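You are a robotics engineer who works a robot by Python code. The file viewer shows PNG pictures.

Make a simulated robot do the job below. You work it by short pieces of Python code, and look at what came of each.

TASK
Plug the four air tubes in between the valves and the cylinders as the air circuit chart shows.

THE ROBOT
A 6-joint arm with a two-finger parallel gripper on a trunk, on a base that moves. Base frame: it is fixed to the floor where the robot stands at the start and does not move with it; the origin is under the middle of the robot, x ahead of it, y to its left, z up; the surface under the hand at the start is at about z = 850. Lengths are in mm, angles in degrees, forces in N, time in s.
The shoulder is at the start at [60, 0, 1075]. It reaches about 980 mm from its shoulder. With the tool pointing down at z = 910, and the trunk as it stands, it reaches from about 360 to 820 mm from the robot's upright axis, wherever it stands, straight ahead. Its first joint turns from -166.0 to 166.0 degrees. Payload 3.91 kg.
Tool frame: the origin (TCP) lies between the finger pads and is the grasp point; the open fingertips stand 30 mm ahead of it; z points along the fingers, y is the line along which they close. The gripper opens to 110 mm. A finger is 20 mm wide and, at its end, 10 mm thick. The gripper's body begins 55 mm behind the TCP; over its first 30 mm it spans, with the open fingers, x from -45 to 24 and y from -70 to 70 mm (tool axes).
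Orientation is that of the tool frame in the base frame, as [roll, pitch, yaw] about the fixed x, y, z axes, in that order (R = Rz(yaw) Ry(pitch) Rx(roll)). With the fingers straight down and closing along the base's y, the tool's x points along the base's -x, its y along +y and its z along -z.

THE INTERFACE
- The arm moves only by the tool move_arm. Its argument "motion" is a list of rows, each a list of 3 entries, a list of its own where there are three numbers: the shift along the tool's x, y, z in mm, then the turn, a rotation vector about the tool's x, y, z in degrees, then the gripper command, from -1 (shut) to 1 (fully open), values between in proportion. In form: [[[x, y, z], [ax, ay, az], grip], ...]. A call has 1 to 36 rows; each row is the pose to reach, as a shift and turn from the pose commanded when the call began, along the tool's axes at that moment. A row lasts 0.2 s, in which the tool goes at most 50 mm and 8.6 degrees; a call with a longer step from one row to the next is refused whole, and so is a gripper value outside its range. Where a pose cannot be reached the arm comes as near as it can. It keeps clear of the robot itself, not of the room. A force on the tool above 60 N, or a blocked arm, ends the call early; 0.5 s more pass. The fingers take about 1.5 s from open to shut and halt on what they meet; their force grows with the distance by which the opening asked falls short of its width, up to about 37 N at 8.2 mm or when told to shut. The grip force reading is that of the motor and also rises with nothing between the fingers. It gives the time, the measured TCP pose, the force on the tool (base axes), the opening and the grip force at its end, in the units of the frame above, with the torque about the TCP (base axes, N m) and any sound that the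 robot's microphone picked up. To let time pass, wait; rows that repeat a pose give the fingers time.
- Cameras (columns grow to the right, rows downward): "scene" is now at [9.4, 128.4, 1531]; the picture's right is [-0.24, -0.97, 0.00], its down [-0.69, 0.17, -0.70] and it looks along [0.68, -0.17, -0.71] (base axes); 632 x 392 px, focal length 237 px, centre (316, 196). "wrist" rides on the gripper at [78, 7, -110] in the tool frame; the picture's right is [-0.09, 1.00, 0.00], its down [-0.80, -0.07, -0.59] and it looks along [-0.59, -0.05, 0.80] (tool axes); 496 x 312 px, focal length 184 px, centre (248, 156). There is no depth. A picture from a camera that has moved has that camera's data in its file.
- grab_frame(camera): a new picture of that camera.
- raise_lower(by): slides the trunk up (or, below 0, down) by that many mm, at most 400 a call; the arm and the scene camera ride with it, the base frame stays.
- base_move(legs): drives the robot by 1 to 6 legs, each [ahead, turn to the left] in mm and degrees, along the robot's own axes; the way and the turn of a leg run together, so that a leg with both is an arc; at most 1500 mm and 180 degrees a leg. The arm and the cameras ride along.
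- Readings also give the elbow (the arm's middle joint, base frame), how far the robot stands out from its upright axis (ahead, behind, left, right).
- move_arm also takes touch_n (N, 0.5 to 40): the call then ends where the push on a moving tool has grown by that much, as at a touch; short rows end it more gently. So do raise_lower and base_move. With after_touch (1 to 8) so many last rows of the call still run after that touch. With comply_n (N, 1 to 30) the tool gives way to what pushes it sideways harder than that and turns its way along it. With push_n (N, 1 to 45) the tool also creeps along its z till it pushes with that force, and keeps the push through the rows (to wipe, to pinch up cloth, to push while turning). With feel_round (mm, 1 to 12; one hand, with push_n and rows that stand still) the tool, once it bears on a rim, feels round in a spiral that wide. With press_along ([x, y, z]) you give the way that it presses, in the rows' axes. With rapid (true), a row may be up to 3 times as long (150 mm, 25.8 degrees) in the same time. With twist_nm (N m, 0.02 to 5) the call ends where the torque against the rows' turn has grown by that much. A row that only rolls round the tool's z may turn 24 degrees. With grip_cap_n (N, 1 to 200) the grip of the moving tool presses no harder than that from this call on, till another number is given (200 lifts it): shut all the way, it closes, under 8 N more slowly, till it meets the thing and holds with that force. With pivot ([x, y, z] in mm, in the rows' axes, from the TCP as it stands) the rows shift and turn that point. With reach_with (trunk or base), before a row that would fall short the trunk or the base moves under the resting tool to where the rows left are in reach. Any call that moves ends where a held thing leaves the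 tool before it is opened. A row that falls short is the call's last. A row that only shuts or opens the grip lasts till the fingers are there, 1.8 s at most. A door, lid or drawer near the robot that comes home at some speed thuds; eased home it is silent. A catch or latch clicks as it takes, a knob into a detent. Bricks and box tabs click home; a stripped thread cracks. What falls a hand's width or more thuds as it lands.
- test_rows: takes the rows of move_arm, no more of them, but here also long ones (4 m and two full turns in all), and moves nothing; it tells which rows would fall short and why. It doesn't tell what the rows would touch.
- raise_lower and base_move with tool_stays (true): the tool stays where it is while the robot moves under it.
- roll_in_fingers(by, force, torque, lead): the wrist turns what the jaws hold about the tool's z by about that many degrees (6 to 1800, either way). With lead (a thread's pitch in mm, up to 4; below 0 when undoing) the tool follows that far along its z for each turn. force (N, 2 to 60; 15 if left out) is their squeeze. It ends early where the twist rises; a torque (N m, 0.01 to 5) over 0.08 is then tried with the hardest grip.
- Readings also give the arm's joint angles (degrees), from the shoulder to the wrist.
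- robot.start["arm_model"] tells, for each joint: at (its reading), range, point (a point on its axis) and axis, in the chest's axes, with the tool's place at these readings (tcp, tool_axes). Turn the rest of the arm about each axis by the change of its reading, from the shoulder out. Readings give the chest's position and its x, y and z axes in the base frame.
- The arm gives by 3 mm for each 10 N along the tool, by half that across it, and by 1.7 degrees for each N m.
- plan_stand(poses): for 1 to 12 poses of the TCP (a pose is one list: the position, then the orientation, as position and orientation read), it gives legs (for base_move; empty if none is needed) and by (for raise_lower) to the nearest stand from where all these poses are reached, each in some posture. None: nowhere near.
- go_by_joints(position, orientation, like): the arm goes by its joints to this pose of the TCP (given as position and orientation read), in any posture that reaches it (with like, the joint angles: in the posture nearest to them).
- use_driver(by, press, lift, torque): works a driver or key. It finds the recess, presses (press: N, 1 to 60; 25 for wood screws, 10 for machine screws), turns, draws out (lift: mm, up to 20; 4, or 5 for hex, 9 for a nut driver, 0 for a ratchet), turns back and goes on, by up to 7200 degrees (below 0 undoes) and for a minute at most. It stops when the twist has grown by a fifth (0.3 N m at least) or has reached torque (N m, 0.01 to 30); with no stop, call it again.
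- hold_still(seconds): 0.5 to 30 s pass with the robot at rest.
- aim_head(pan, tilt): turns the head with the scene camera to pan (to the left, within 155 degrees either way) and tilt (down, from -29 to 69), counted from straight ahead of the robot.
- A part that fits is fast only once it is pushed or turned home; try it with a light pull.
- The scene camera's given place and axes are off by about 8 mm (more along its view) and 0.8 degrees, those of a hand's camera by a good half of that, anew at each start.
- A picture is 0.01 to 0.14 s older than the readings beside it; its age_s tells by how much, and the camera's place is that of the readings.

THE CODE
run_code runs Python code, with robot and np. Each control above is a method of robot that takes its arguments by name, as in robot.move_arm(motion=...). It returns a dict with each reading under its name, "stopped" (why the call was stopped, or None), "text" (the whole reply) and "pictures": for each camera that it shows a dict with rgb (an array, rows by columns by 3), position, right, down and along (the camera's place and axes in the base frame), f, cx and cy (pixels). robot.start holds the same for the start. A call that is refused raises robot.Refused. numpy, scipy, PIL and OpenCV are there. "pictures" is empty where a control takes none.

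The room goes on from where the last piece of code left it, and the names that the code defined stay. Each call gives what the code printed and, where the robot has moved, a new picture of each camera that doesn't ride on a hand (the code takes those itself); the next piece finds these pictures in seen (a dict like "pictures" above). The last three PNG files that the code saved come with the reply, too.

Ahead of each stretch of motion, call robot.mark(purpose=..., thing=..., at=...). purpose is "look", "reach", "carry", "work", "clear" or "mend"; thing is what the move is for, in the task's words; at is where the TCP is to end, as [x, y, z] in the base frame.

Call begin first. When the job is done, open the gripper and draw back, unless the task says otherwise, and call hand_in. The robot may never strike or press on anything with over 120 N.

Request:
begin()

```text
The code runs in /workdir/runs/start0.
time_s: 0.0
position: [453.3, -29.8, 1233.1]
orientation: [180.0, 0.0, 180.0]
ft_force: [0.6, 0.7, -0.3]
wrist_torque: [-0.05, 0.02, -0.03]
grip_width: 110.0
finger_force: 0.0
joint angles: [4.6, -2.0, 0.0, 103.6, 0.0, 78.4, -4.6]
elbow: [84.1, -3.7, 1477.3]
trunk travel left (down, up): [-500.0, 110.0]
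robot x, y, heading: [1.6, -0.1, 0.2]
stands out: [498.0, 260.0, 263.0, 263.0]
chest position: [0.3, -0.4, 1074.6]
chest axes: [[1.0, 0.0, -0.0001], [0.0, 1.0, 0.0], [0.0001, 0.0, 1.0]]
head pan, tilt: [-14.1, 45.3]
at 0 s; pictures: scene
```

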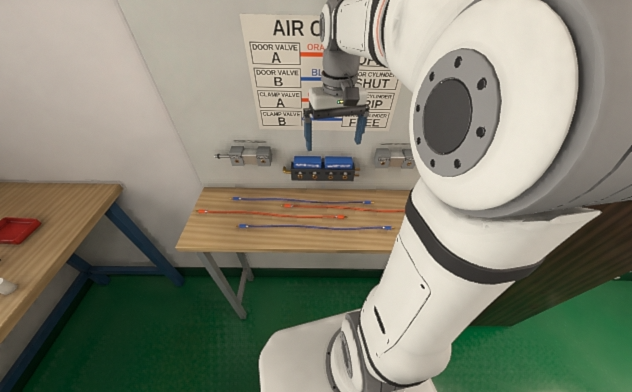

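```python
from PIL import Image
import json
print({k:v for k,v in robot.start.items() if k not in('pictures','text')})
def save(p,name,s=3,box=None):
    im=Image.fromarray(p['rgb'])
    if box: im=im.crop(box)
    im=im.resize((int(im.width*s),int(im.height*s)),Image.LANCZOS); im.save(name)
def cam(p): return {k:v for k,v in p.items() if k!='rgb'}
s0=robot.grab_frame(camera='scene')['pictures']['scene']
w0=robot.grab_frame(camera='wrist')['pictures']['wrist']
print(cam(s0),cam(w0))
save(s0,'a.png',5,(170,0,450,270)); save(w0,'b.png',3)
```

```text
{'stopped': None, 'time_s': 0.0, 'position': [453.3, -29.8, 1233.1], 'orientation': [180.0, 0.0, 180.0], 'ft_force': [0.6, 0.7, -0.3], 'wrist_torque': [-0.05, 0.02, -0.03], 'grip_width': 110.0, 'finger_force': 0.0, 'joint angles': [4.6, -2.0, 0.0, 103.6, 0.0, 78.4, -4.6], 'elbow': [84.1, -3.7, 1477.3], 'trunk travel left (down, up)': [-500.0, 110.0], 'robot x, y, heading': [1.6, -0.1, 0.2], 'stands out': [498.0, 260.0, 263.0, 263.0], 'chest position': [0.3, -0.4, 1074.6], 'chest axes': [[1.0, 0.0, -0.0001], [0.0, 1.0, 0.0], [0.0001, 0.0, 1.0]], 'head pan, tilt': [-14.1, 45.3], 'arm_model': {'at': [4.58, -1.98, 0.0, 103.58, -0.01, 78.4, -4.56], 'range': [[-164.0, 164.0], [-84.0, 118.0], [0.0, 0.0], [2.0, 147.0], [-164.0, 164.0], [-115.0, 115.0], [-172.0, 172.0]], 'point': [[59.9, 0.0, -159.8], [59.9, 0.0, 0.2], [55.8, 0.3, 120.1], [83.8, -1.9, 401.2], [207.0, -11.8, 414.5], [452.6, -31.5, 363.9], [452.7, -31.5, 293.9]], 'axis': [[0.0001, 0.0, -1.0], [0.0799, 0.9968, 0.0], [0.0, 0.0, 0.0], [0.0799, 0.9968, 0.0], [0.9765, -0.0782, -0.2009], [0.0798, 0.9968, -0.0001], [0.0001, -0.0002, -1.0]], 'slides': [False, False, False, False, False, False, False], 'tcp': [452.7, -31.5, 158.9], 'tool_axes': [[-1.0, 0.0003, -0.0001], [0.0003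, 1.0, -0.0002], [0.0001, -0.0002, -1.0]]}}
{'position': array([   9.4,  128.4, 1531. ]), 'right': array([-0.244 , -0.9698,  0.    ]), 'down': array([-0.6894,  0.1734, -0.7033]), 'along': array([ 0.6821, -0.1716, -0.7109]), 'f': 236.6, 'cx': 316.0, 'cy': 196.0, 'age_s': 0.039} {'position': array([ 374.6,  -24.7, 1343.4]), 'right': array([ 0.0881,  0.9961, -0.0016]), 'down': array([ 0.8007, -0.0698,  0.5951]), 'along': array([ 0.5926, -0.0537, -0.8037]), 'f': 183.9, 'cx': 248.0, 'cy': 156.0, 'age_s': 0.024}
at 0 s; pictures: a.png, b.png
```

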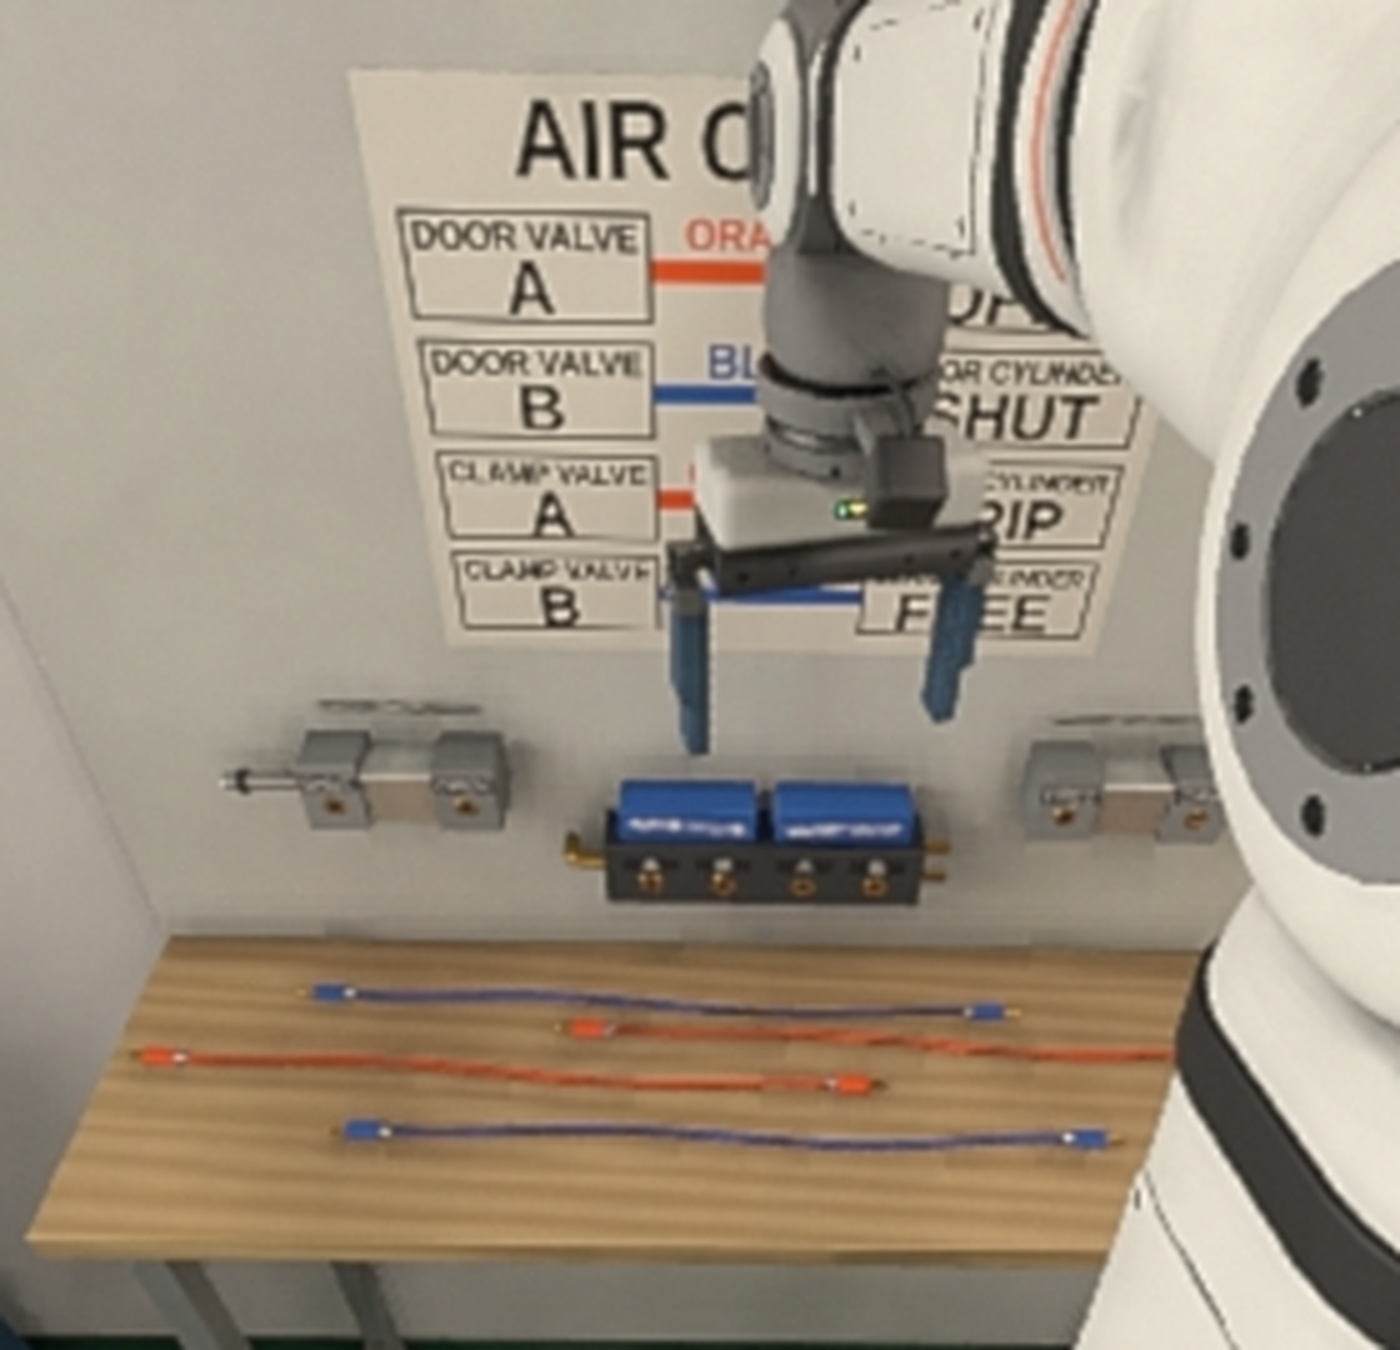

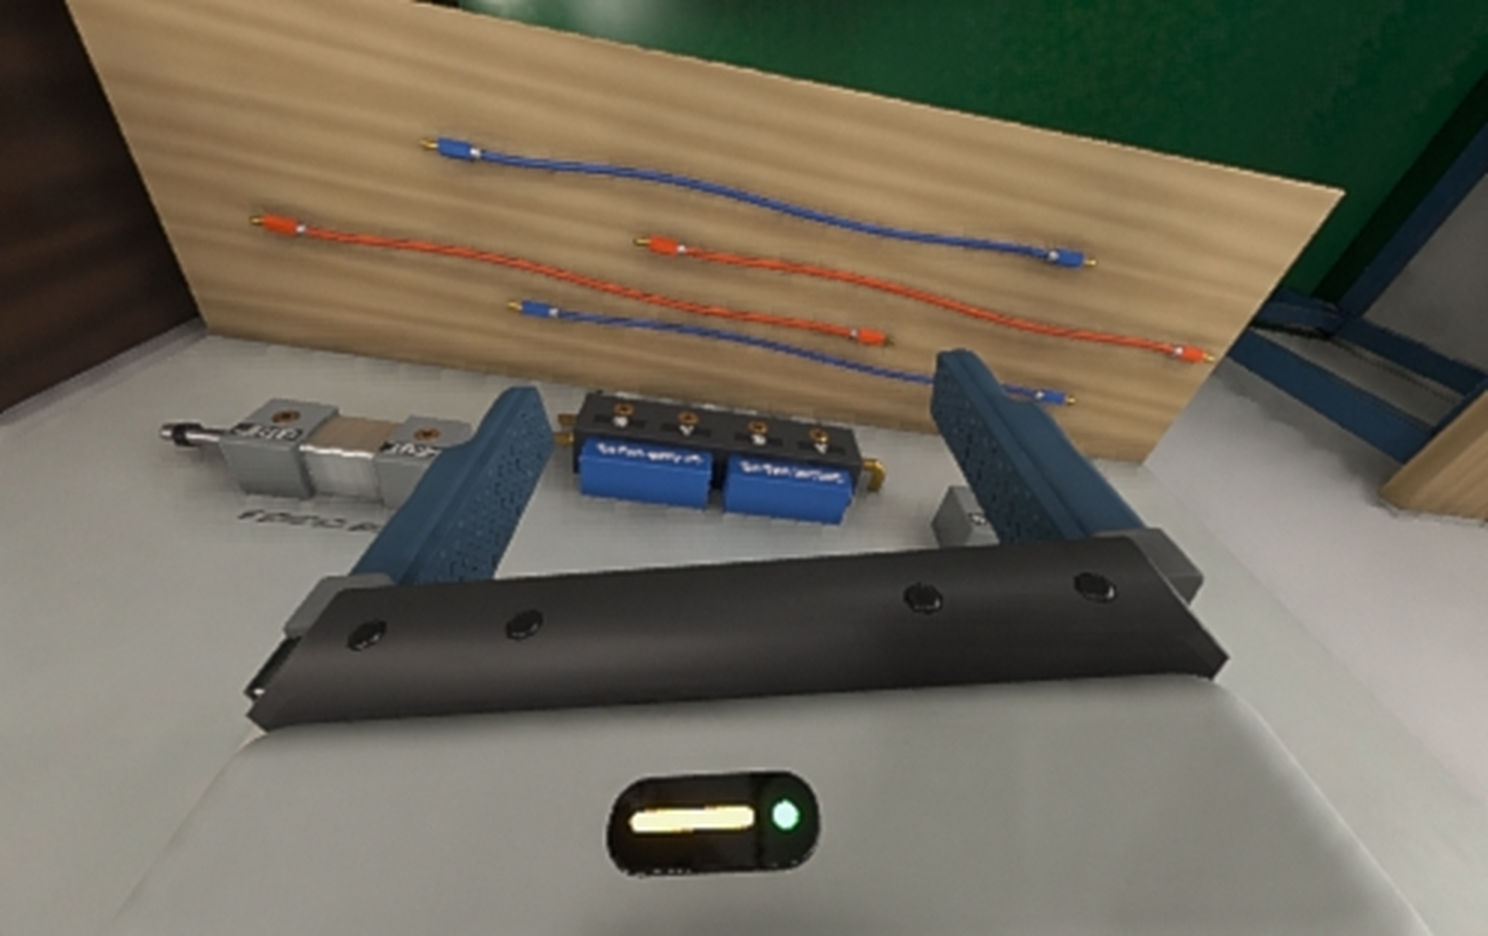

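```python
np.set_printoptions(precision=1,suppress=True,linewidth=160)
def ray(p,u,v):
    d=np.array(p['along'])+np.array(p['right'])*(u-p['cx'])/p['f']+np.array(p['down'])*(v-p['cy'])/p['f']
    return np.array(p['position'],float),d/np.linalg.norm(d)
def tri(obs):
    A=np.zeros((3,3));b=np.zeros(3)
    rs=[ray(*o) for o in obs]
    for o,d in rs:
        M=np.eye(3)-np.outer(d,d);A+=M;b+=M@o
    x=np.linalg.solve(A,b)
    return x,[round(float(np.linalg.norm(np.cross(x-o,d))),1) for o,d in rs]
def onz(p,u,v,z):
    o,d=ray(p,u,v);return o+d*(z-o[2])/d[2]
def proj(p,X):
    q=np.array(X)-np.array(p['position']);z=q@p['along']
    return np.array([p['cx']+p['f']*(q@p['right'])/z,p['cy']+p['f']*(q@p['down'])/z])
S=lambda u,v:(s0,170+u/5,v/5); W=lambda u,v:(w0,u/3,v/3)
pts={'b1L':((365,1130),(1070,259)),'b1R':((1090,1139),(455,149)),'o1L':((157,1057),(1192,354)),'o1R':((855,1085),(664,245)),
'o2L':((590,1028),(872,338)),'b2L':((330,993),(1053,397)),'b2R':((988,1012),(535,309)),
'v1':((651,883),(820,437)),'v2':((724,884),(757,428)),'v3':((803,885),(687,418)),'v4':((876,886),(624,410)),
'cr1':((1066,816),(427,434)),'cr2':((1197,819),(287,416)),'tFL':((28,1240),(1343,190)),'tBL':((171,937),(1143,462))}
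for k,(a,b) in pts.items():
    print(k,*tri([S(*a),W(*b)]),onz(*S(*a),857),onz(*W(*b),857))
save(w0,'a.png',8,(40,115,200,200));save(w0,'b.png',8,(170,115,350,200))
```

```text
b1L [535.1 237.6 887.5] [14.1, 14.1] [573.8 254.4 857. ] [535.8 240.4 857. ]
b1R [ 406.7 -219.7  911.1] [6.1, 6.1] [ 440.5 -242.7  857. ] [ 410.  -251.6  857. ]
o1L [639.8 380.7 878.5] [17.9, 17.9] [682.3 404.  857. ] [636.  378.7 857. ]
o1R [482.6 -86.5 913.3] [8.5, 8.5] [528.1 -97.1 857. ] [ 494.  -103.9  857. ]
o2L [580.6  76.6 902. ] [12.1, 12.1] [632.  83. 857.] [593.2  75.2 857. ]
b2L [669.1 258.  886.1] [16.9, 16.9] [719.4 276.8 857. ] [672.1 258.6 857. ]
b2R [ 515.7 -193.   926.2] [7.1, 7.1] [ 572.9 -221.   857. ] [ 538.5 -229.8  857. ]
v1 [614.   21.2 998.3] [11.9, 11.9] [788.3   3.5 857. ] [699.7  26.1 857. ]
v2 [ 594.3  -25.3 1006.8] [11.0, 11.0] [771.5 -57.9 857. ] [682.8 -39.2 857. ]
v3 [ 573.1  -73.2 1016.6] [9.6, 9.6] [ 753.4 -124.3  857. ] [ 664.4 -110.   857. ]
v4 [ 558.1 -115.8 1021.4] [6.8, 6.8] [ 736.6 -185.5  857. ] [ 649.4 -172.4  857. ]
cr1 [ 527.1 -216.5 1083.1] [0.8, 0.8] [ 787.8 -389.2  857. ] [ 660. -385.  857.]
cr2 [ 515.2 -301.3 1072.4] [0.9, 0.9] [ 754.  -504.9  857. ] [ 626.3 -518.9  857. ]
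tFL [507.5 450.2 870.8] [16.9, 16.9] [535.4 472.6 857. ] [499.9 443.1 857. ]
tBL [769.4 381.6 875.2] [19.6, 19.6] [818.3 404.1 857. ] [762.8 375.4 857. ]
at 0 s; pictures: a.png, b.png
```

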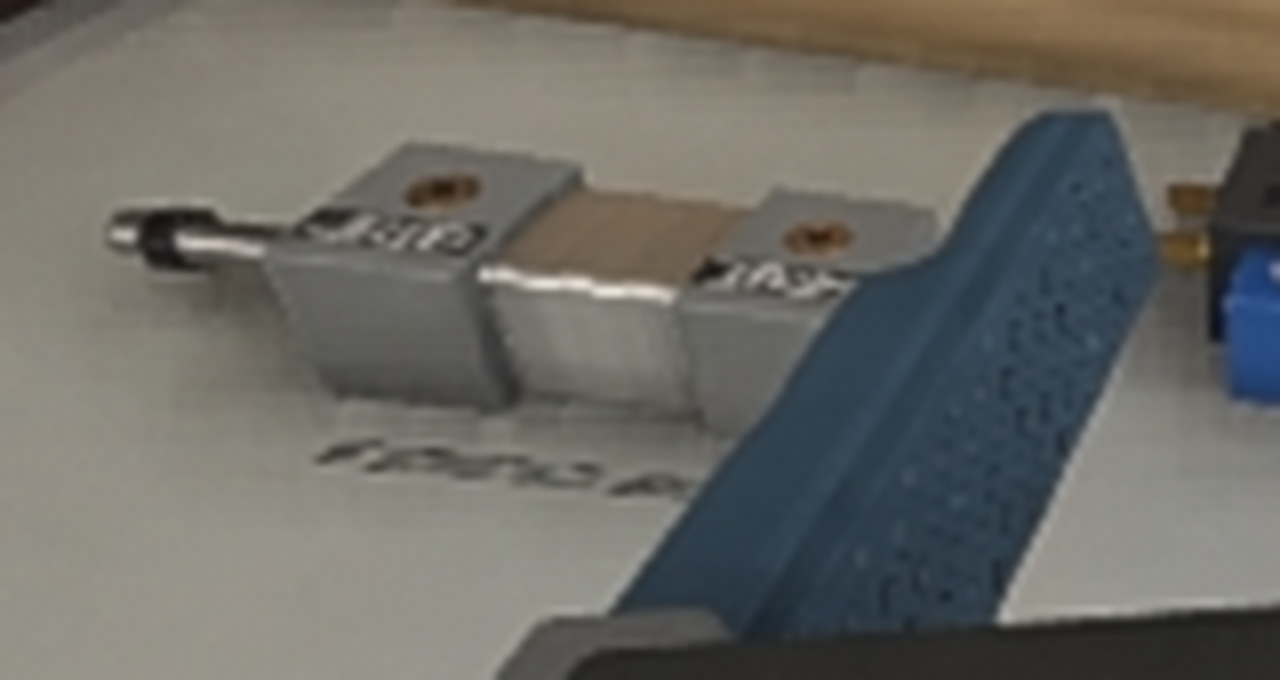

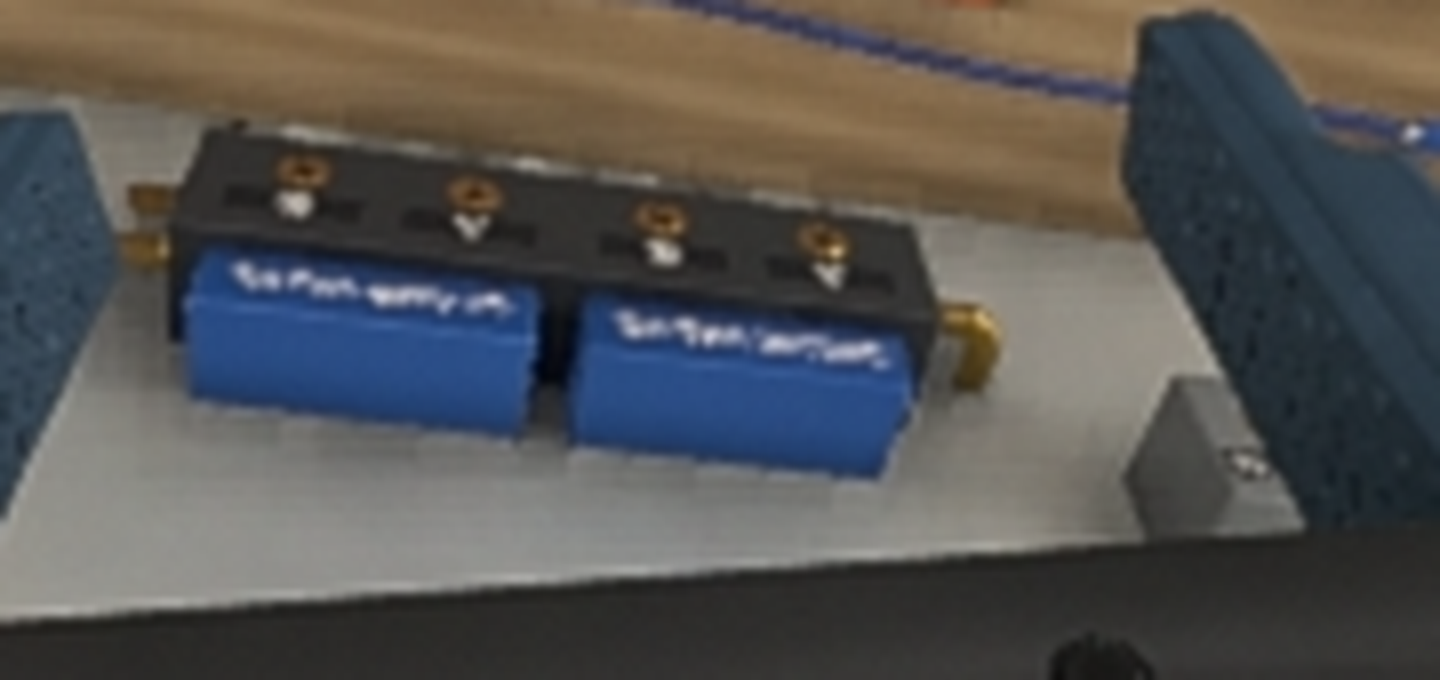

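```python
import cv2
from scipy.spatial.transform import Rotation as Rot
def avg(camera,n=5):
    ps=[robot.grab_frame(camera=camera)['pictures'][camera] for _ in range(n)]
    p=dict(ps[-1]);p['rgb']=np.mean([q['rgb'].astype(float) for q in ps],0).round().astype(np.uint8);return p
w0=avg('wrist');s0=avg('scene')
YAW=-14.0
def setwall(y):
    global N,L,Z,RW,YAW
    YAW=y;a=np.radians(y);N=np.array([np.cos(a),np.sin(a),0]);L=np.array([-np.sin(a),np.cos(a),0]);Z=np.array([0,0,1.]);RW=np.c_[N,L,Z]
setwall(-14)
def toW(X): return np.array(X)@RW
def toB(X): return RW@np.array(X,float)
def rect(p,O,U,V,w,h,s):
    uu,vv=np.meshgrid(np.arange(int(w*s))/s,np.arange(int(h*s))/s)
    X=O+uu[...,None]*U+vv[...,None]*V-np.array(p['position'])
    z=X@p['along'];mx=p['cx']+p['f']*(X@p['right'])/z-.5;my=p['cy']+p['f']*(X@p['down'])/z-.5
    return cv2.remap(p['rgb'],mx.astype('f4'),my.astype('f4'),cv2.INTER_CUBIC)
def onn(p,u,v,n):
    o,d=ray(p,u,v);return toW(o+d*(n-o@N)/(d@N))
for nm,uv in dict(tBL=(1143,462),tBR=(208,335),tFL=(1343,190),tF=(420,2)).items(): print(nm,toW(onz(*W(*uv),850)))
for k in ['b1L','b1R','o1L','o1R','o2L','b2L','b2R']: print(k,toW(onz(*W(*pts[k][1]),857)))
for k in ['v1','v2','v3','v4','cr1','cr2']: print(k,onn(*W(*pts[k][1]),600),onn(*S(*pts[k][0]),600))
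a=rect(w0,toB([605,250,1120]),-L,-Z,500,170,3); b=rect(w0,toB([655,250,1150]),-L,-Z,500,170,3)
Image.fromarray(np.vstack([a,b])).save('a.png')
Image.fromarray(rect(w0,toB([700,620,857]),-L,-N,1050,350,1.5)).save('b.png')
Image.fromarray(rect(s0,toB([680,520,1550]),-L,-Z,800,700,1.6)).save('c.png')
```

```text
tBL [653.4 555.8 850. ]
tBR [ 655.2 -402.3  850. ]
tFL [378.  557.8 850. ]
tF [ 372.8 -158.3  850. ]
b1L [461.7 362.8 857. ]
b1R [ 458.7 -145.   857. ]
o1L [525.5 521.3 857. ]
o1R [504.4  18.7 857. ]
o2L [557.4 216.4 857. ]
b2L [589.5 413.5 857. ]
b2R [578.1 -92.7 857. ]
v1 [600.  163.9 973.5] [600.  180.1 997.7]
v2 [600.  112.8 972.7] [600.  129.7 996.7]
v3 [600.   57.  971.9] [600.   75.1 995.7]
v4 [600.    8.1 972.6] [600.   24.5 994.7]
cr1 [ 600.  -110.9 1035.4] [ 600.   -94.9 1054.9]
cr2 [ 600.  -198.7 1035.1] [ 600.  -181.6 1052.3]
at 0 s; pictures: a.png, b.png, c.png
```

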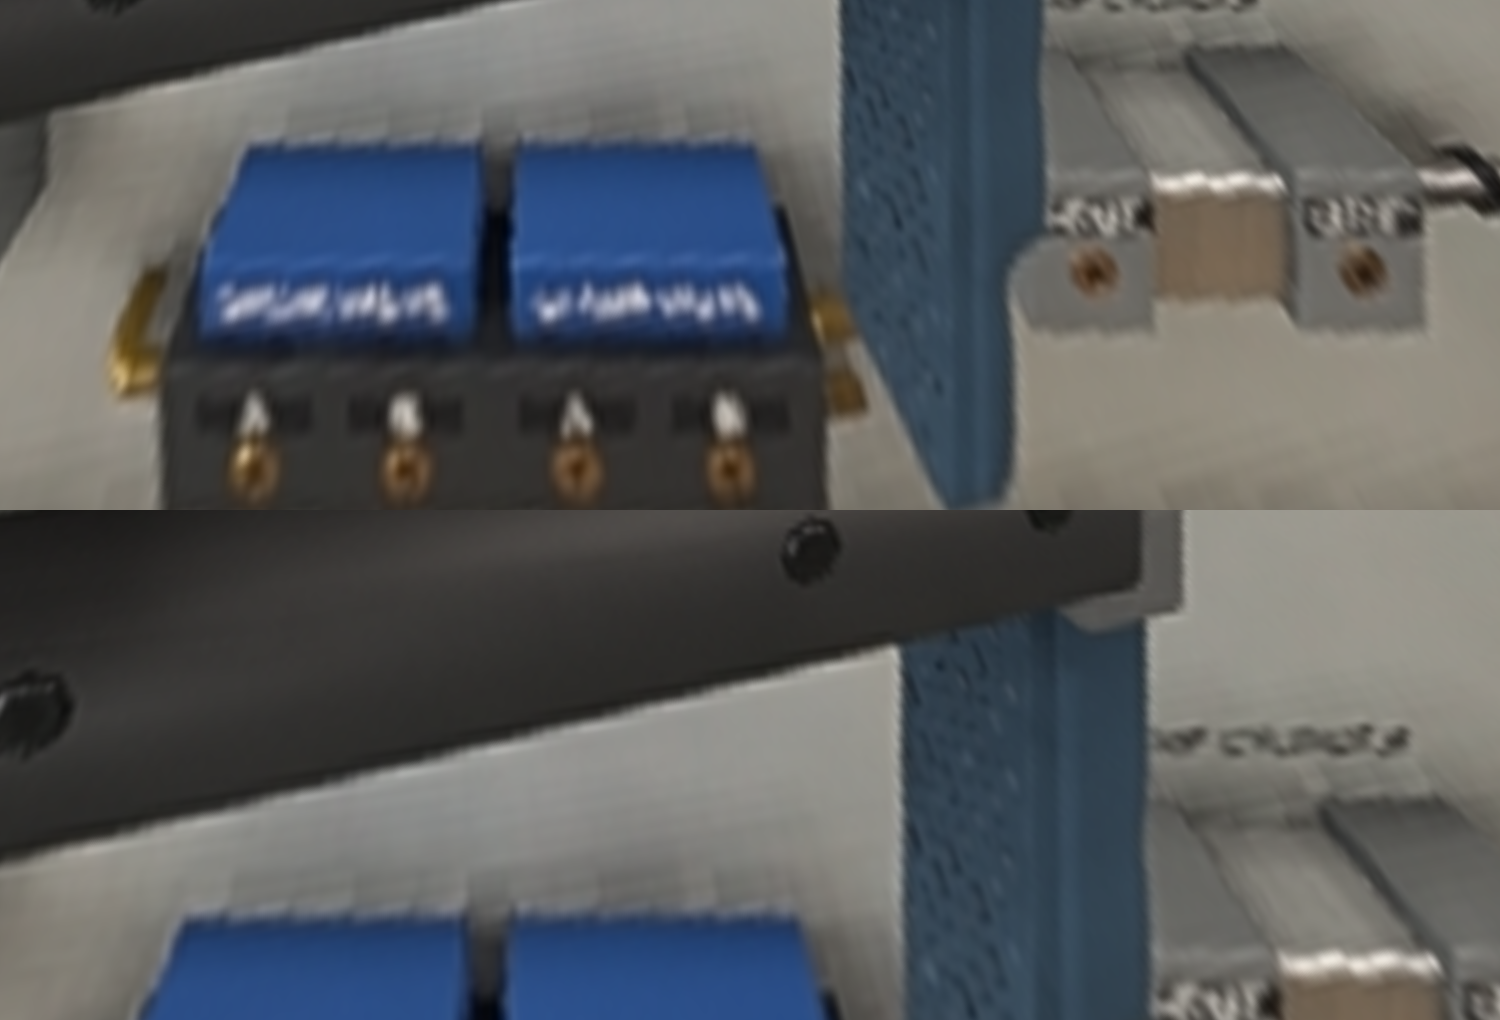

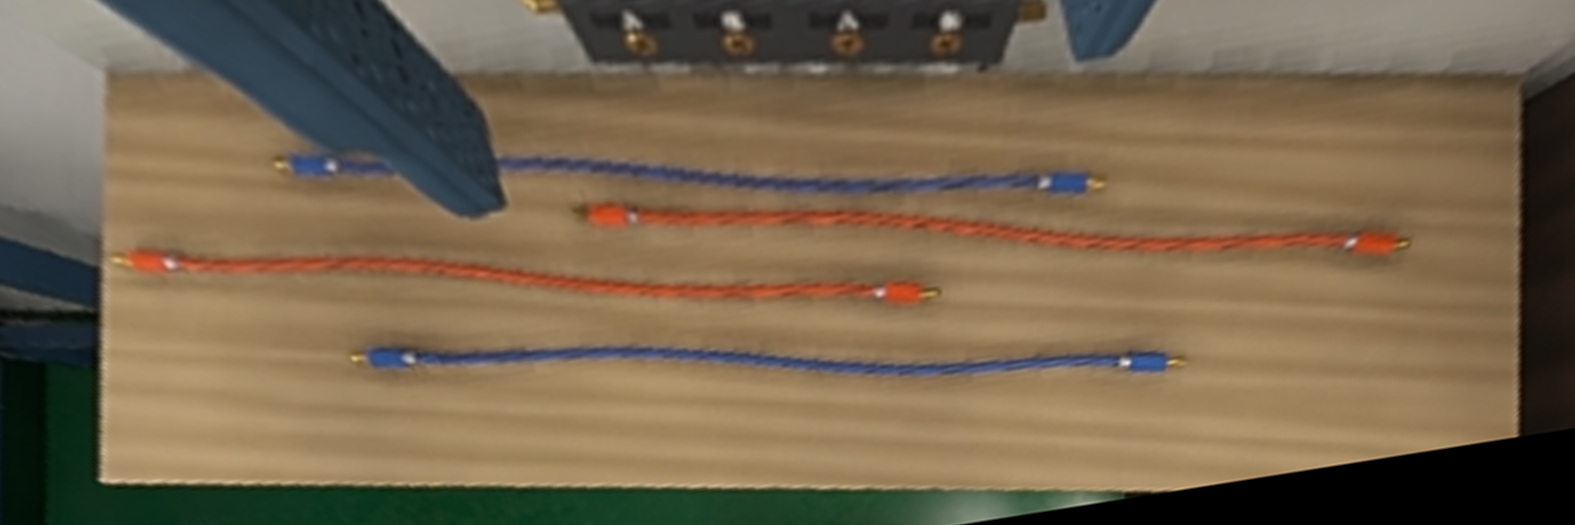

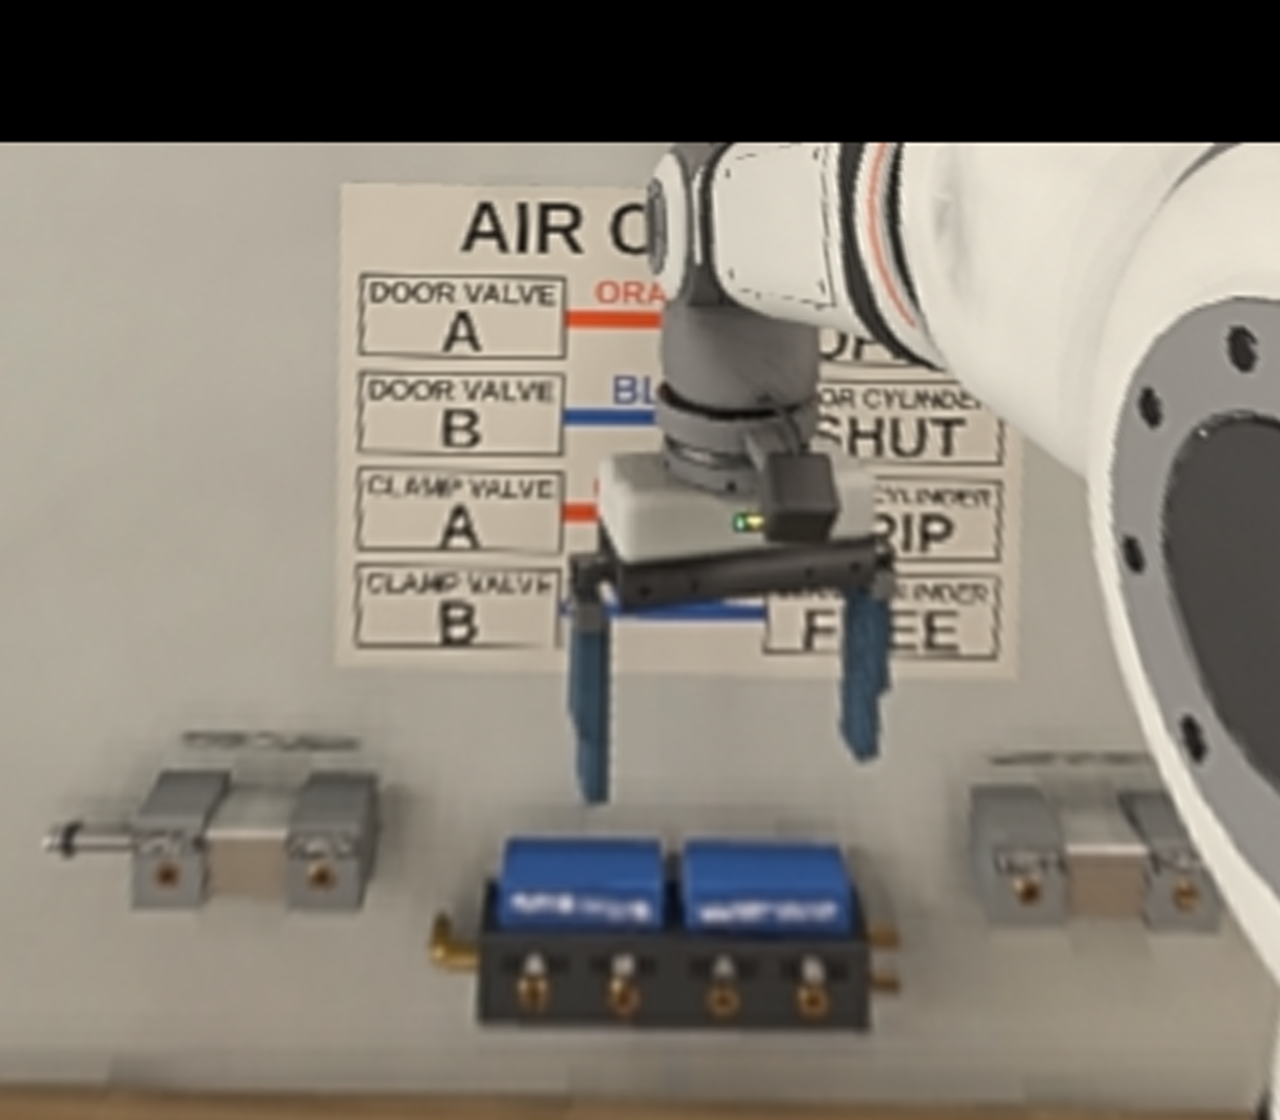

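```python
from scipy.interpolate import CubicSpline, PchipInterpolator
from scipy.spatial.transform import RotationSpline, Slerp
cur=dict(robot.start)
def upd(r):
    global cur
    cur={k:v for k,v in r.items() if k!='pictures'};return r
def pose(r=None):
    r=r or cur
    return np.array(r['position'],float),Rot.from_euler('xyz',r['orientation'],degrees=True).as_matrix()
def ori(psi,th,roll=0):
    a=N*np.cos(np.radians(psi))+L*np.sin(np.radians(psi));t=np.radians(th)
    z=a*np.sin(t)-Z*np.cos(t);x=-a*np.cos(t)-Z*np.sin(t)
    return Rot.from_rotvec(a*np.radians(roll)).as_matrix()@np.c_[x,np.cross(z,x),z]
G=lambda w:float(np.clip(w/55-1,-1,1))
gw=110.
def rows_for(way,v=40,w=7.0,nmin=2):
    # way: list of (pos_base,R,opening); smooth path from the present pose
    p0,R0=pose();P=[p0]+[np.array(k[0],float) for k in way];Rs=Rot.from_matrix([R0]+[k[1] for k in way]);O=[gw]+[k[2] for k in way]
    d=[max(np.linalg.norm(P[i+1]-P[i])/v,np.degrees((Rs[i].inv()*Rs[i+1]).magnitude())/w,1e-3) for i in range(len(way))]
    T=np.r_[0,np.cumsum(d)]
    fp=PchipInterpolator(T,np.array(P));fr=Slerp(T,Rs)
    n=max(nmin,int(np.ceil(T[-1]*1.15)))
    while True:
        u=np.arange(1,n+1)/n;s=(0.6*u+0.4*(3*u**2-2*u**3))*T[-1];s=np.minimum(s,T[-1])
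        pp=fp(s);rr=fr(s);oo=np.interp(s,T,O)
        st=np.linalg.norm(np.diff(np.vstack([p0,pp]),axis=0),axis=1).max()
        ra=Rot.concatenate([Rs[0],rr]);sa=np.degrees((ra[:-1].inv()*ra[1:]).magnitude()).max()
        if st<49 and sa<8.3:break
        n+=1
    return [[(R0.T@(p-p0)).round(2).tolist(),(Rs[0].inv()*r).as_rotvec(degrees=True).round(3).tolist(),G(o)] for p,r,o in zip(pp,rr,oo)]
def show(r):
    p,R=pose(r);a=toW(-R[:,0]);z=toW(R[:,2])
    print('t',r['time_s'],'W',toW(p),'psi %.1f th %.1f'%(np.degrees(np.arctan2(a[1],a[0])),np.degrees(np.arcsin(a[2]))),'F(W)',toW(r['ft_force']),'T',r['wrist_torque'],'w',r['grip_width'],r['finger_force'],'stop',r['stopped'],'q',r['joint angles'])
    ex=[l for l in r['text'].split('\n') if not any(l.startswith(k) for k in('time_s','position','orientation','ft_force','wrist_torque','grip_width','finger_force','joint angles','elbow','trunk','robot x','stands','chest','head'))]
    print('   ',ex)
def go(way,v=40,w=7.0,nmin=2,**kw):
    global gw
    rows=rows_for(way,v,w,nmin);r=upd(robot.move_arm(motion=rows,**kw));gw=way[-1][2];show(r);return r
views={}
def snap(name,n=3):
    p=avg('wrist',n);p['tp'],p['tR']=pose();views[name]=p;return p
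w0['tp'],w0['tR']=pose();views['w0']=w0
way=[(toB([455,-15,1100]),ori(-22,24),75)]
print(robot.test_rows(motion=rows_for(way+[(toB([459,-125,930]),ori(-90,20),36),(toB([459,-135,882]),ori(-90,20),36)]))['text'])
robot.mark(purpose='reach',thing='front blue tube, right plug',at=toB([459,-135,882]).tolist())
r=go(way);w1=snap('w1');save(w1,'a.png',3)
```

```text
every row is in reach
t 2.1 W [ 455.7  -14.9 1098.7] psi -21.9 th 24.1 F(W) [-0.   0.2 -0.6] T [0.01, 0.01, 0.03] w 75.6 0.0 stop None q [14.0, -5.5, 0.0, 132.1, -16.4, 31.8, 34.3]
    ["joints allow a turn about the tool's z of: [130.0, -200.0]"]
at 2 s; pictures: scene, a.png
```

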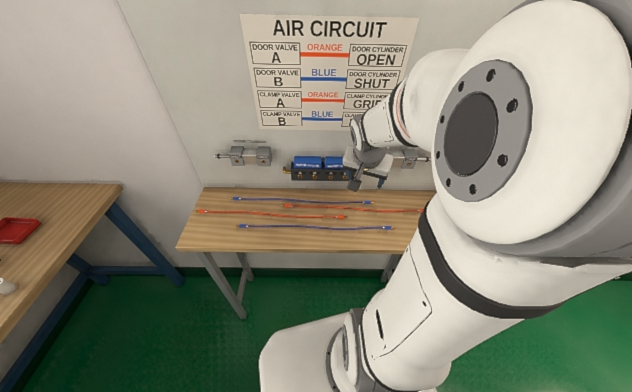

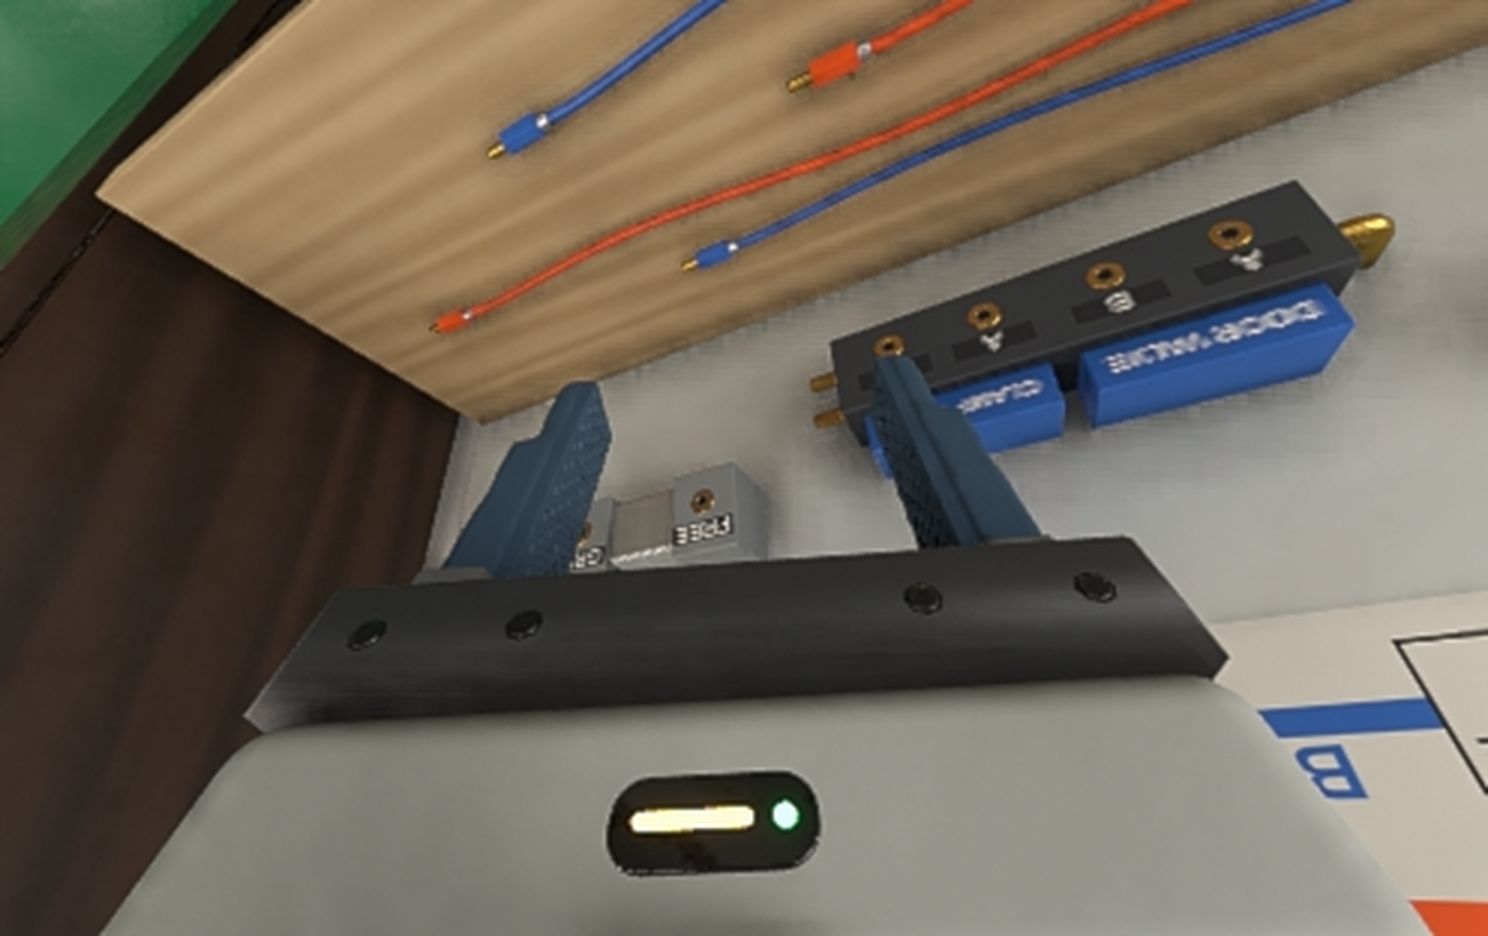

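```python
from PIL import ImageDraw
def sheet(items,name,half=14,s=10,cols=5):
    # items: (label,p,u,v)
    W_=2*half*s;rows=(len(items)+cols-1)//cols
    out=Image.new('RGB',(W_*min(cols,len(items)),W_*rows))
    for i,(lb,p,u,v) in enumerate(items):
        M=np.array([[1/s,0,u-half-.5+.5/s],[0,1/s,v-half-.5+.5/s]])
        im=Image.fromarray(cv2.warpAffine(p['rgb'],M,(W_,W_),flags=cv2.INTER_CUBIC|cv2.WARP_INVERSE_MAP))
        d=ImageDraw.Draw(im);c=W_/2
        d.line([c-6,c,c+6,c],fill=(0,255,0));d.line([c,c-6,c,c+6],fill=(0,255,0));d.text((3,3),'%s %.1f %.1f'%(lb,u,v),fill=(255,255,0))
        out.paste(im,((i%cols)*W_,(i//cols)*W_))
    out.save(name)
def brass(p,u,v,rad=6,it=3):
    im=p['rgb'].astype(float);yy,xx=np.mgrid[:im.shape[0],:im.shape[1]]+.5
    c=(im[...,0]-im[...,2])/(im.sum(2)/3+20)
    for _ in range(it):
        m=np.hypot(xx-u,yy-v)<rad
        bg=np.median(c[(np.hypot(xx-u,yy-v)<rad+2)&~m]);t=np.clip(c-bg-.08,0,.3)*m
        u,v=(t*xx).sum()/t.sum(),(t*yy).sum()/t.sum()
    return u,v
obs={}
def ob(k,vn,u,v): obs.setdefault(k,{})[vn]=(float(u),float(v))
for k in ['v1','v2','v3','v4','cr1','cr2']: ob(k,'w0',*brass(w0,*W(*pts[k][1])[1:],rad=5))
for k,(u,v,rr) in dict(v1=(1231,235,10),v2=(1106,276,9),v3=(984,316,8),v4=(889,346,7),cr1=(703,500,7)).items(): ob(k,'w1',*brass(w1,u/3,v/3,rad=rr))
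for k,(a,b) in dict(b1Rc=((475,154),(543,122)),o1Rc=((681,248),(865,48)),b2Rc=((553,312),(732,246)),o2Rc=((301,229),(467,315)),
   b1Rt=((422,144),(488,155)),o1Rt=((635,240),(788,87)),b2Rt=((508,305),(682,267)),tBR=((208,335),(483,423))).items():
    ob(k,'w0',a[0]/3,a[1]/3);ob(k,'w1',b[0]/3,b[1]/3)
sheet([(k+vn,views[vn],*uv) for k in obs for vn,uv in obs[k].items()],'a.png',half=12,s=10,cols=6)
for k in obs:
    if len(obs[k])>1:
        x,e=tri([(views[vn],*uv) for vn,uv in obs[k].items()]);print(k,toW(x),e)
```

```text
v1 [609.7 169.3 954.3] [1.6, 1.6]
v2 [610.1 117.5 953.5] [1.7, 1.7]
v3 [610.6  59.2 953. ] [2.0, 2.0]
v4 [614.6   6.4 947.3] [2.2, 2.2]
cr1 [ 613.6 -119.9 1018.2] [1.1, 1.1]
b1Rc [ 466.5 -143.   823.4] [0.9, 0.9]
o1Rc [503.6  36.  856.1] [3.1, 3.1]
b2Rc [586.3 -80.2 838.8] [1.8, 1.8]
o2Rc [ 545.6 -294.8  836.9] [0.1, 0.1]
b1Rt [ 464.6 -183.7  827.6] [0.0, 0.0]
o1Rt [507.3  -5.3 844. ] [2.2, 2.2]
b2Rt [ 588.3 -123.2  834.2] [1.8, 1.8]
tBR [ 674.4 -430.8  818.5] [1.6, 1.6]
at 2 s; pictures: a.png
```

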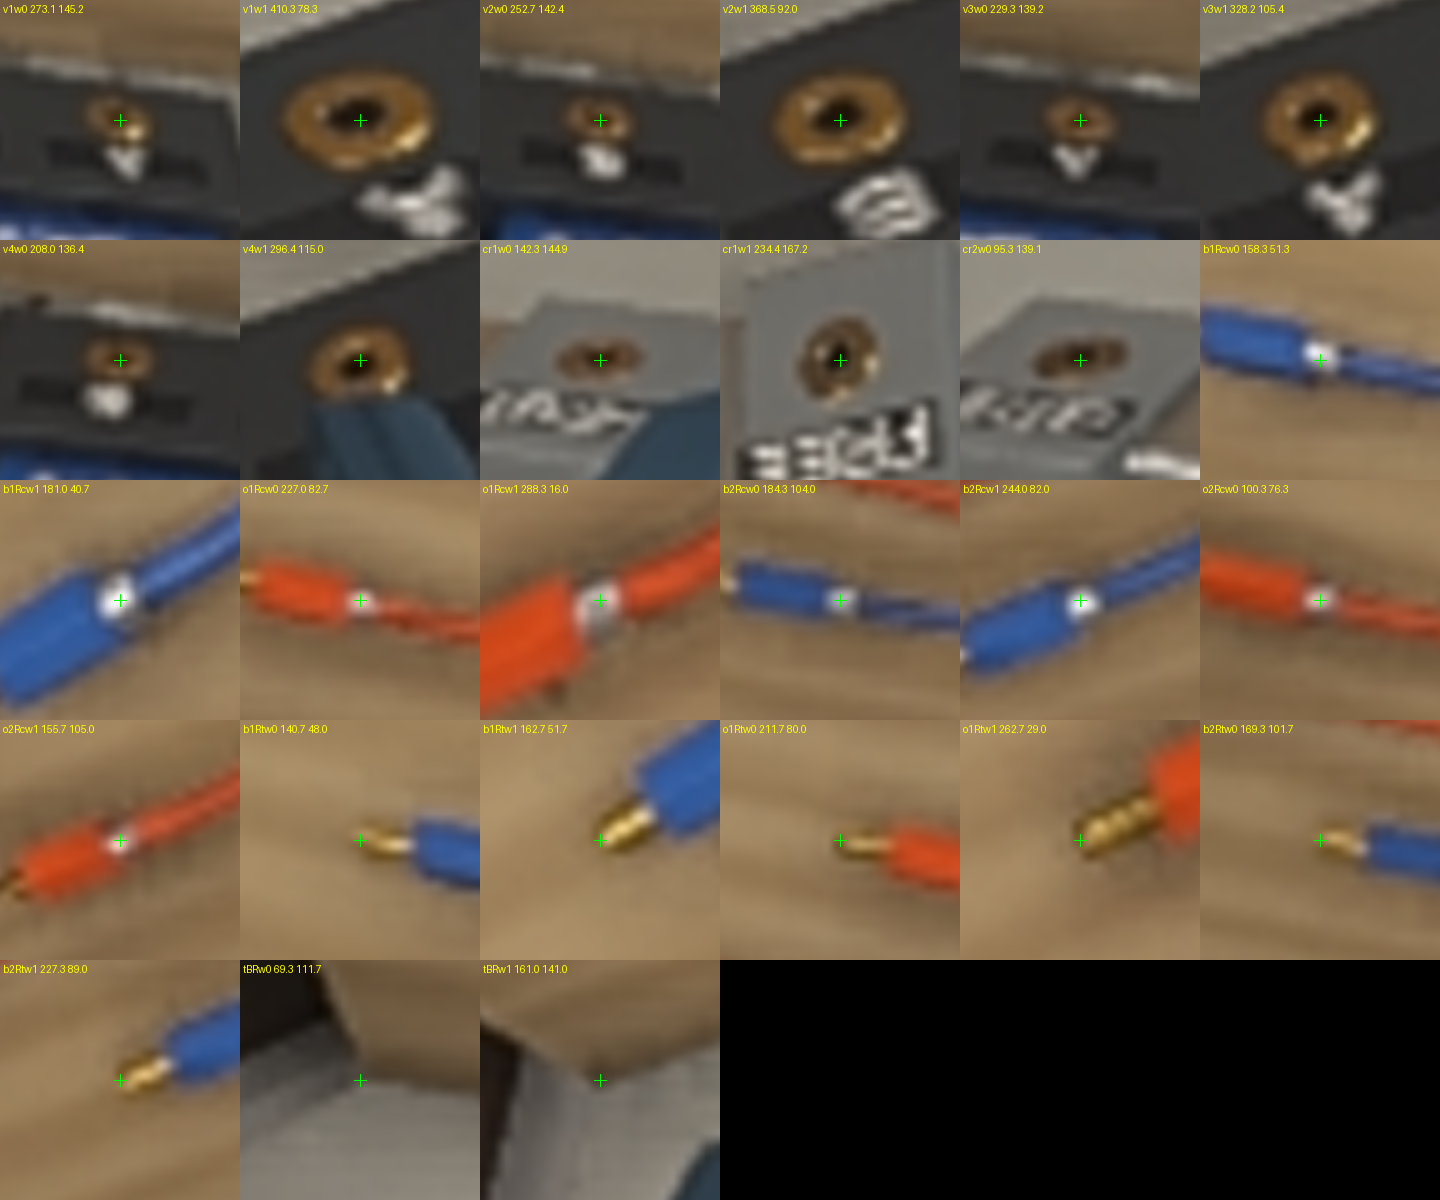

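```python
from scipy.optimize import least_squares
views['s0']=s0
for k,(a,b) in dict(b1Rc=((1068,1138),0),o1Rc=((832,1085),0),b2Rc=((968,1012),0),b1Lc=((385,1131),(1052,257)),o1Lc=((180,1058),(1178,351)),o2Lc=((613,1029),(855,335)),b2Lc=((350,993),(1038,395)),tFL=pts['tFL'],tBL=pts['tBL']).items():
    ob(k,'s0',*S(*a)[1:])
    if b: ob(k,'w0',b[0]/3,b[1]/3)
for k in ['v1','v2','v3','v4','cr1','cr2']: ob(k,'s0',*brass(s0,*S(*pts[k][0])[1:],rad=3))
ob('cl1','s0',*brass(s0,*S(464,805)[1:],rad=3));ob('cl2','s0',*brass(s0,*S(335,805)[1:],rad=3))
ob('tFR','w1',97/3,192/3)
del obs['v4']['w1']
def corr(p,c):
    Rc=np.c_[p['right'],p['down'],p['along']];U,_,Vt=np.linalg.svd(Rc);Rc=U@Vt
    q=dict(p);q['position']=np.array(p['position'])+Rc@c[:3];R2=Rc@Rot.from_rotvec(np.radians(c[3:6])).as_matrix()
    q['right'],q['down'],q['along']=R2.T;return q
def BA(zprior=None,verbose=True):
    keys=list(obs);vns=[v for v in views if v!='s0']
    X0=[]
    for k in keys:
        o=obs[k];wv=[(views[vn],*uv) for vn,uv in o.items()]
        if k[0] in 'vc': X0.append(toB(onn(*wv[0],608)))
        else: X0.append(onz(*wv[0],850))
    def un(x): return x[:6],x[6:12],x[12:20],x[20:20+6*len(vns)].reshape(-1,6),x[20+6*len(vns):].reshape(-1,3)
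    def res(x,det=False):
        cw,cs,g,cv,X=un(x);yaw,zt,nv,zv,nc,zc,nw,_=g
        n_=np.array([np.cos(np.radians(yaw)),np.sin(np.radians(yaw)),0])
        V={vn:corr(views[vn],cw+c) for vn,c in zip(vns,cv)};V['s0']=corr(s0,cs)
        r=[cw/[3,3,4,.4,.4,.4],cs/[6,6,9,.7,.7,.7],(cv/[.3,.3,.3,.06,.06,.06]).ravel(),[_]]
        D={}
        for k,P in zip(keys,X):
            for vn,uv in obs[k].items():
                e=proj(V[vn],P)-uv;D[k+'.'+vn]=e;r.append(e/(0.3 if k[0] in 'vc' else 0.6))
            if k[0]=='v': r.append([(P@n_-nv)/.1,(P[2]-zv)/.1])
            elif k[0]=='c': r.append([(P@n_-nc)/.1,(P[2]-zc)/(.1 if k[1]=='r' else 20)])
            elif k[0]=='t':
                r.append([(P[2]-zt)/.2])
                if k[1]=='B': r.append([(P@n_-nw)/.5])
            else: r.append([(P[2]-zt-7)/1.])
        if zprior: r.append([(zt-zprior[0])/zprior[1]])
        return D if det else np.concatenate(r)
    x0=np.r_[np.zeros(12),[-14,850,608,960,608,1025,655,0],np.zeros(6*len(vns)),np.ravel(X0)]
    s=least_squares(res,x0,loss='soft_l1',f_scale=2);cw,cs,g,cv,X=un(s.x)
    sd=np.sqrt(np.diag(np.linalg.pinv(s.jac.T@s.jac)))
    if verbose:
        print('cost',s.cost,'cw',cw.round(2).tolist(),'cs',cs.round(2).tolist());print('yaw,zt,nv,zv,nc,zc,nw',g.round(2).tolist(),'sd',sd[12:19].round(2).tolist())
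        print({k:e.round(1).tolist() for k,e in res(s.x,True).items() if np.abs(e).max()>.7})
    return cw,cs,g,dict(zip(keys,X))
cw,cs,g,PT=BA()
for k,P in PT.items(): print(k,toW(P))
```

```text
cost 10.212710753201831 cw [1.62, -0.04, 0.98, -0.35, 0.57, 0.37] cs [1.19, 3.89, -3.23, -1.21, 0.51, -0.6]
yaw,zt,nv,zv,nc,zc,nw [-14.37, 850.08, 609.8, 957.95, 609.57, 1024.4, 656.39, 0.0] sd [0.44, 4.78, 2.16, 3.59, 2.08, 3.29, 3.59]
{'tBR.w1': [-0.8, 0.6], 'o2Lc.s0': [-0.7, 0.0]}
v1 [611.  174.1 958. ]
v2 [610.6 122.2 957.9]
v3 [610.2  64.5 957.9]
v4 [609.9  12.7 957.9]
cr1 [ 608.9 -110.4 1024.4]
cr2 [ 608.3 -200.1 1024.4]
b1Rc [ 461.2 -120.9  857.1]
o1Rc [506.8  42.4 857.2]
b2Rc [579.7 -68.  857.1]
o2Rc [ 539.6 -269.6  857.1]
b1Rt [ 460.5 -160.3  857.1]
o1Rt [505.9   2.3 857.1]
b2Rt [ 578.8 -107.1  857. ]
tBR [ 653.9 -387.   850.1]
b1Lc [464.9 356.6 857. ]
o1Lc [528.3 519.1 857.1]
o2Lc [559.6 206.9 857.2]
b2Lc [593.9 408.9 857.1]
tFL [380.  571.8 850.1]
tBL [660.1 570.7 850.1]
cl1 [ 611.5  297.6 1025.6]
cl2 [ 612.1  386.8 1024.7]
tFR [ 373.8 -380.5  850.1]
at 2 s; pictures: none, as the robot has not moved
```

```python
setwall(-14.35)
GP=np.array([0,0,27.8])   # point of the plug axis between the pads, tool frame
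def tcp_for(P,R,g=None): return np.array(P)-R@(GP if g is None else g)
tip,col=PT['b1Rt'],PT['b1Rc'];a=(tip-col)/np.linalg.norm(tip-col);Pg=tip-25.5*a
Rg=ori(-90,20)
print(toW(Pg),toW(a))
r=go([(tcp_for(Pg+40*Z-8*a,Rg),Rg,34)]);w2=snap('w2');save(w2,'a.png',3)
```

```text
[ 461.7 -132.   857.1] [-0. -1. -0.]
t 5.0 W [ 459.1 -116.4  925.4] psi -90.2 th 20.1 F(W) [0.1 0.8 0. ] T [0.05, -0.02, -0.03] w 33.7 0.1 stop None q [23.0, 23.9, 0.0, 127.6, -40.4, 31.8, 116.7]
    ["joints allow a turn about the tool's z of: [50.0, -290.0]"]
at 5 s; pictures: scene, a.png
```

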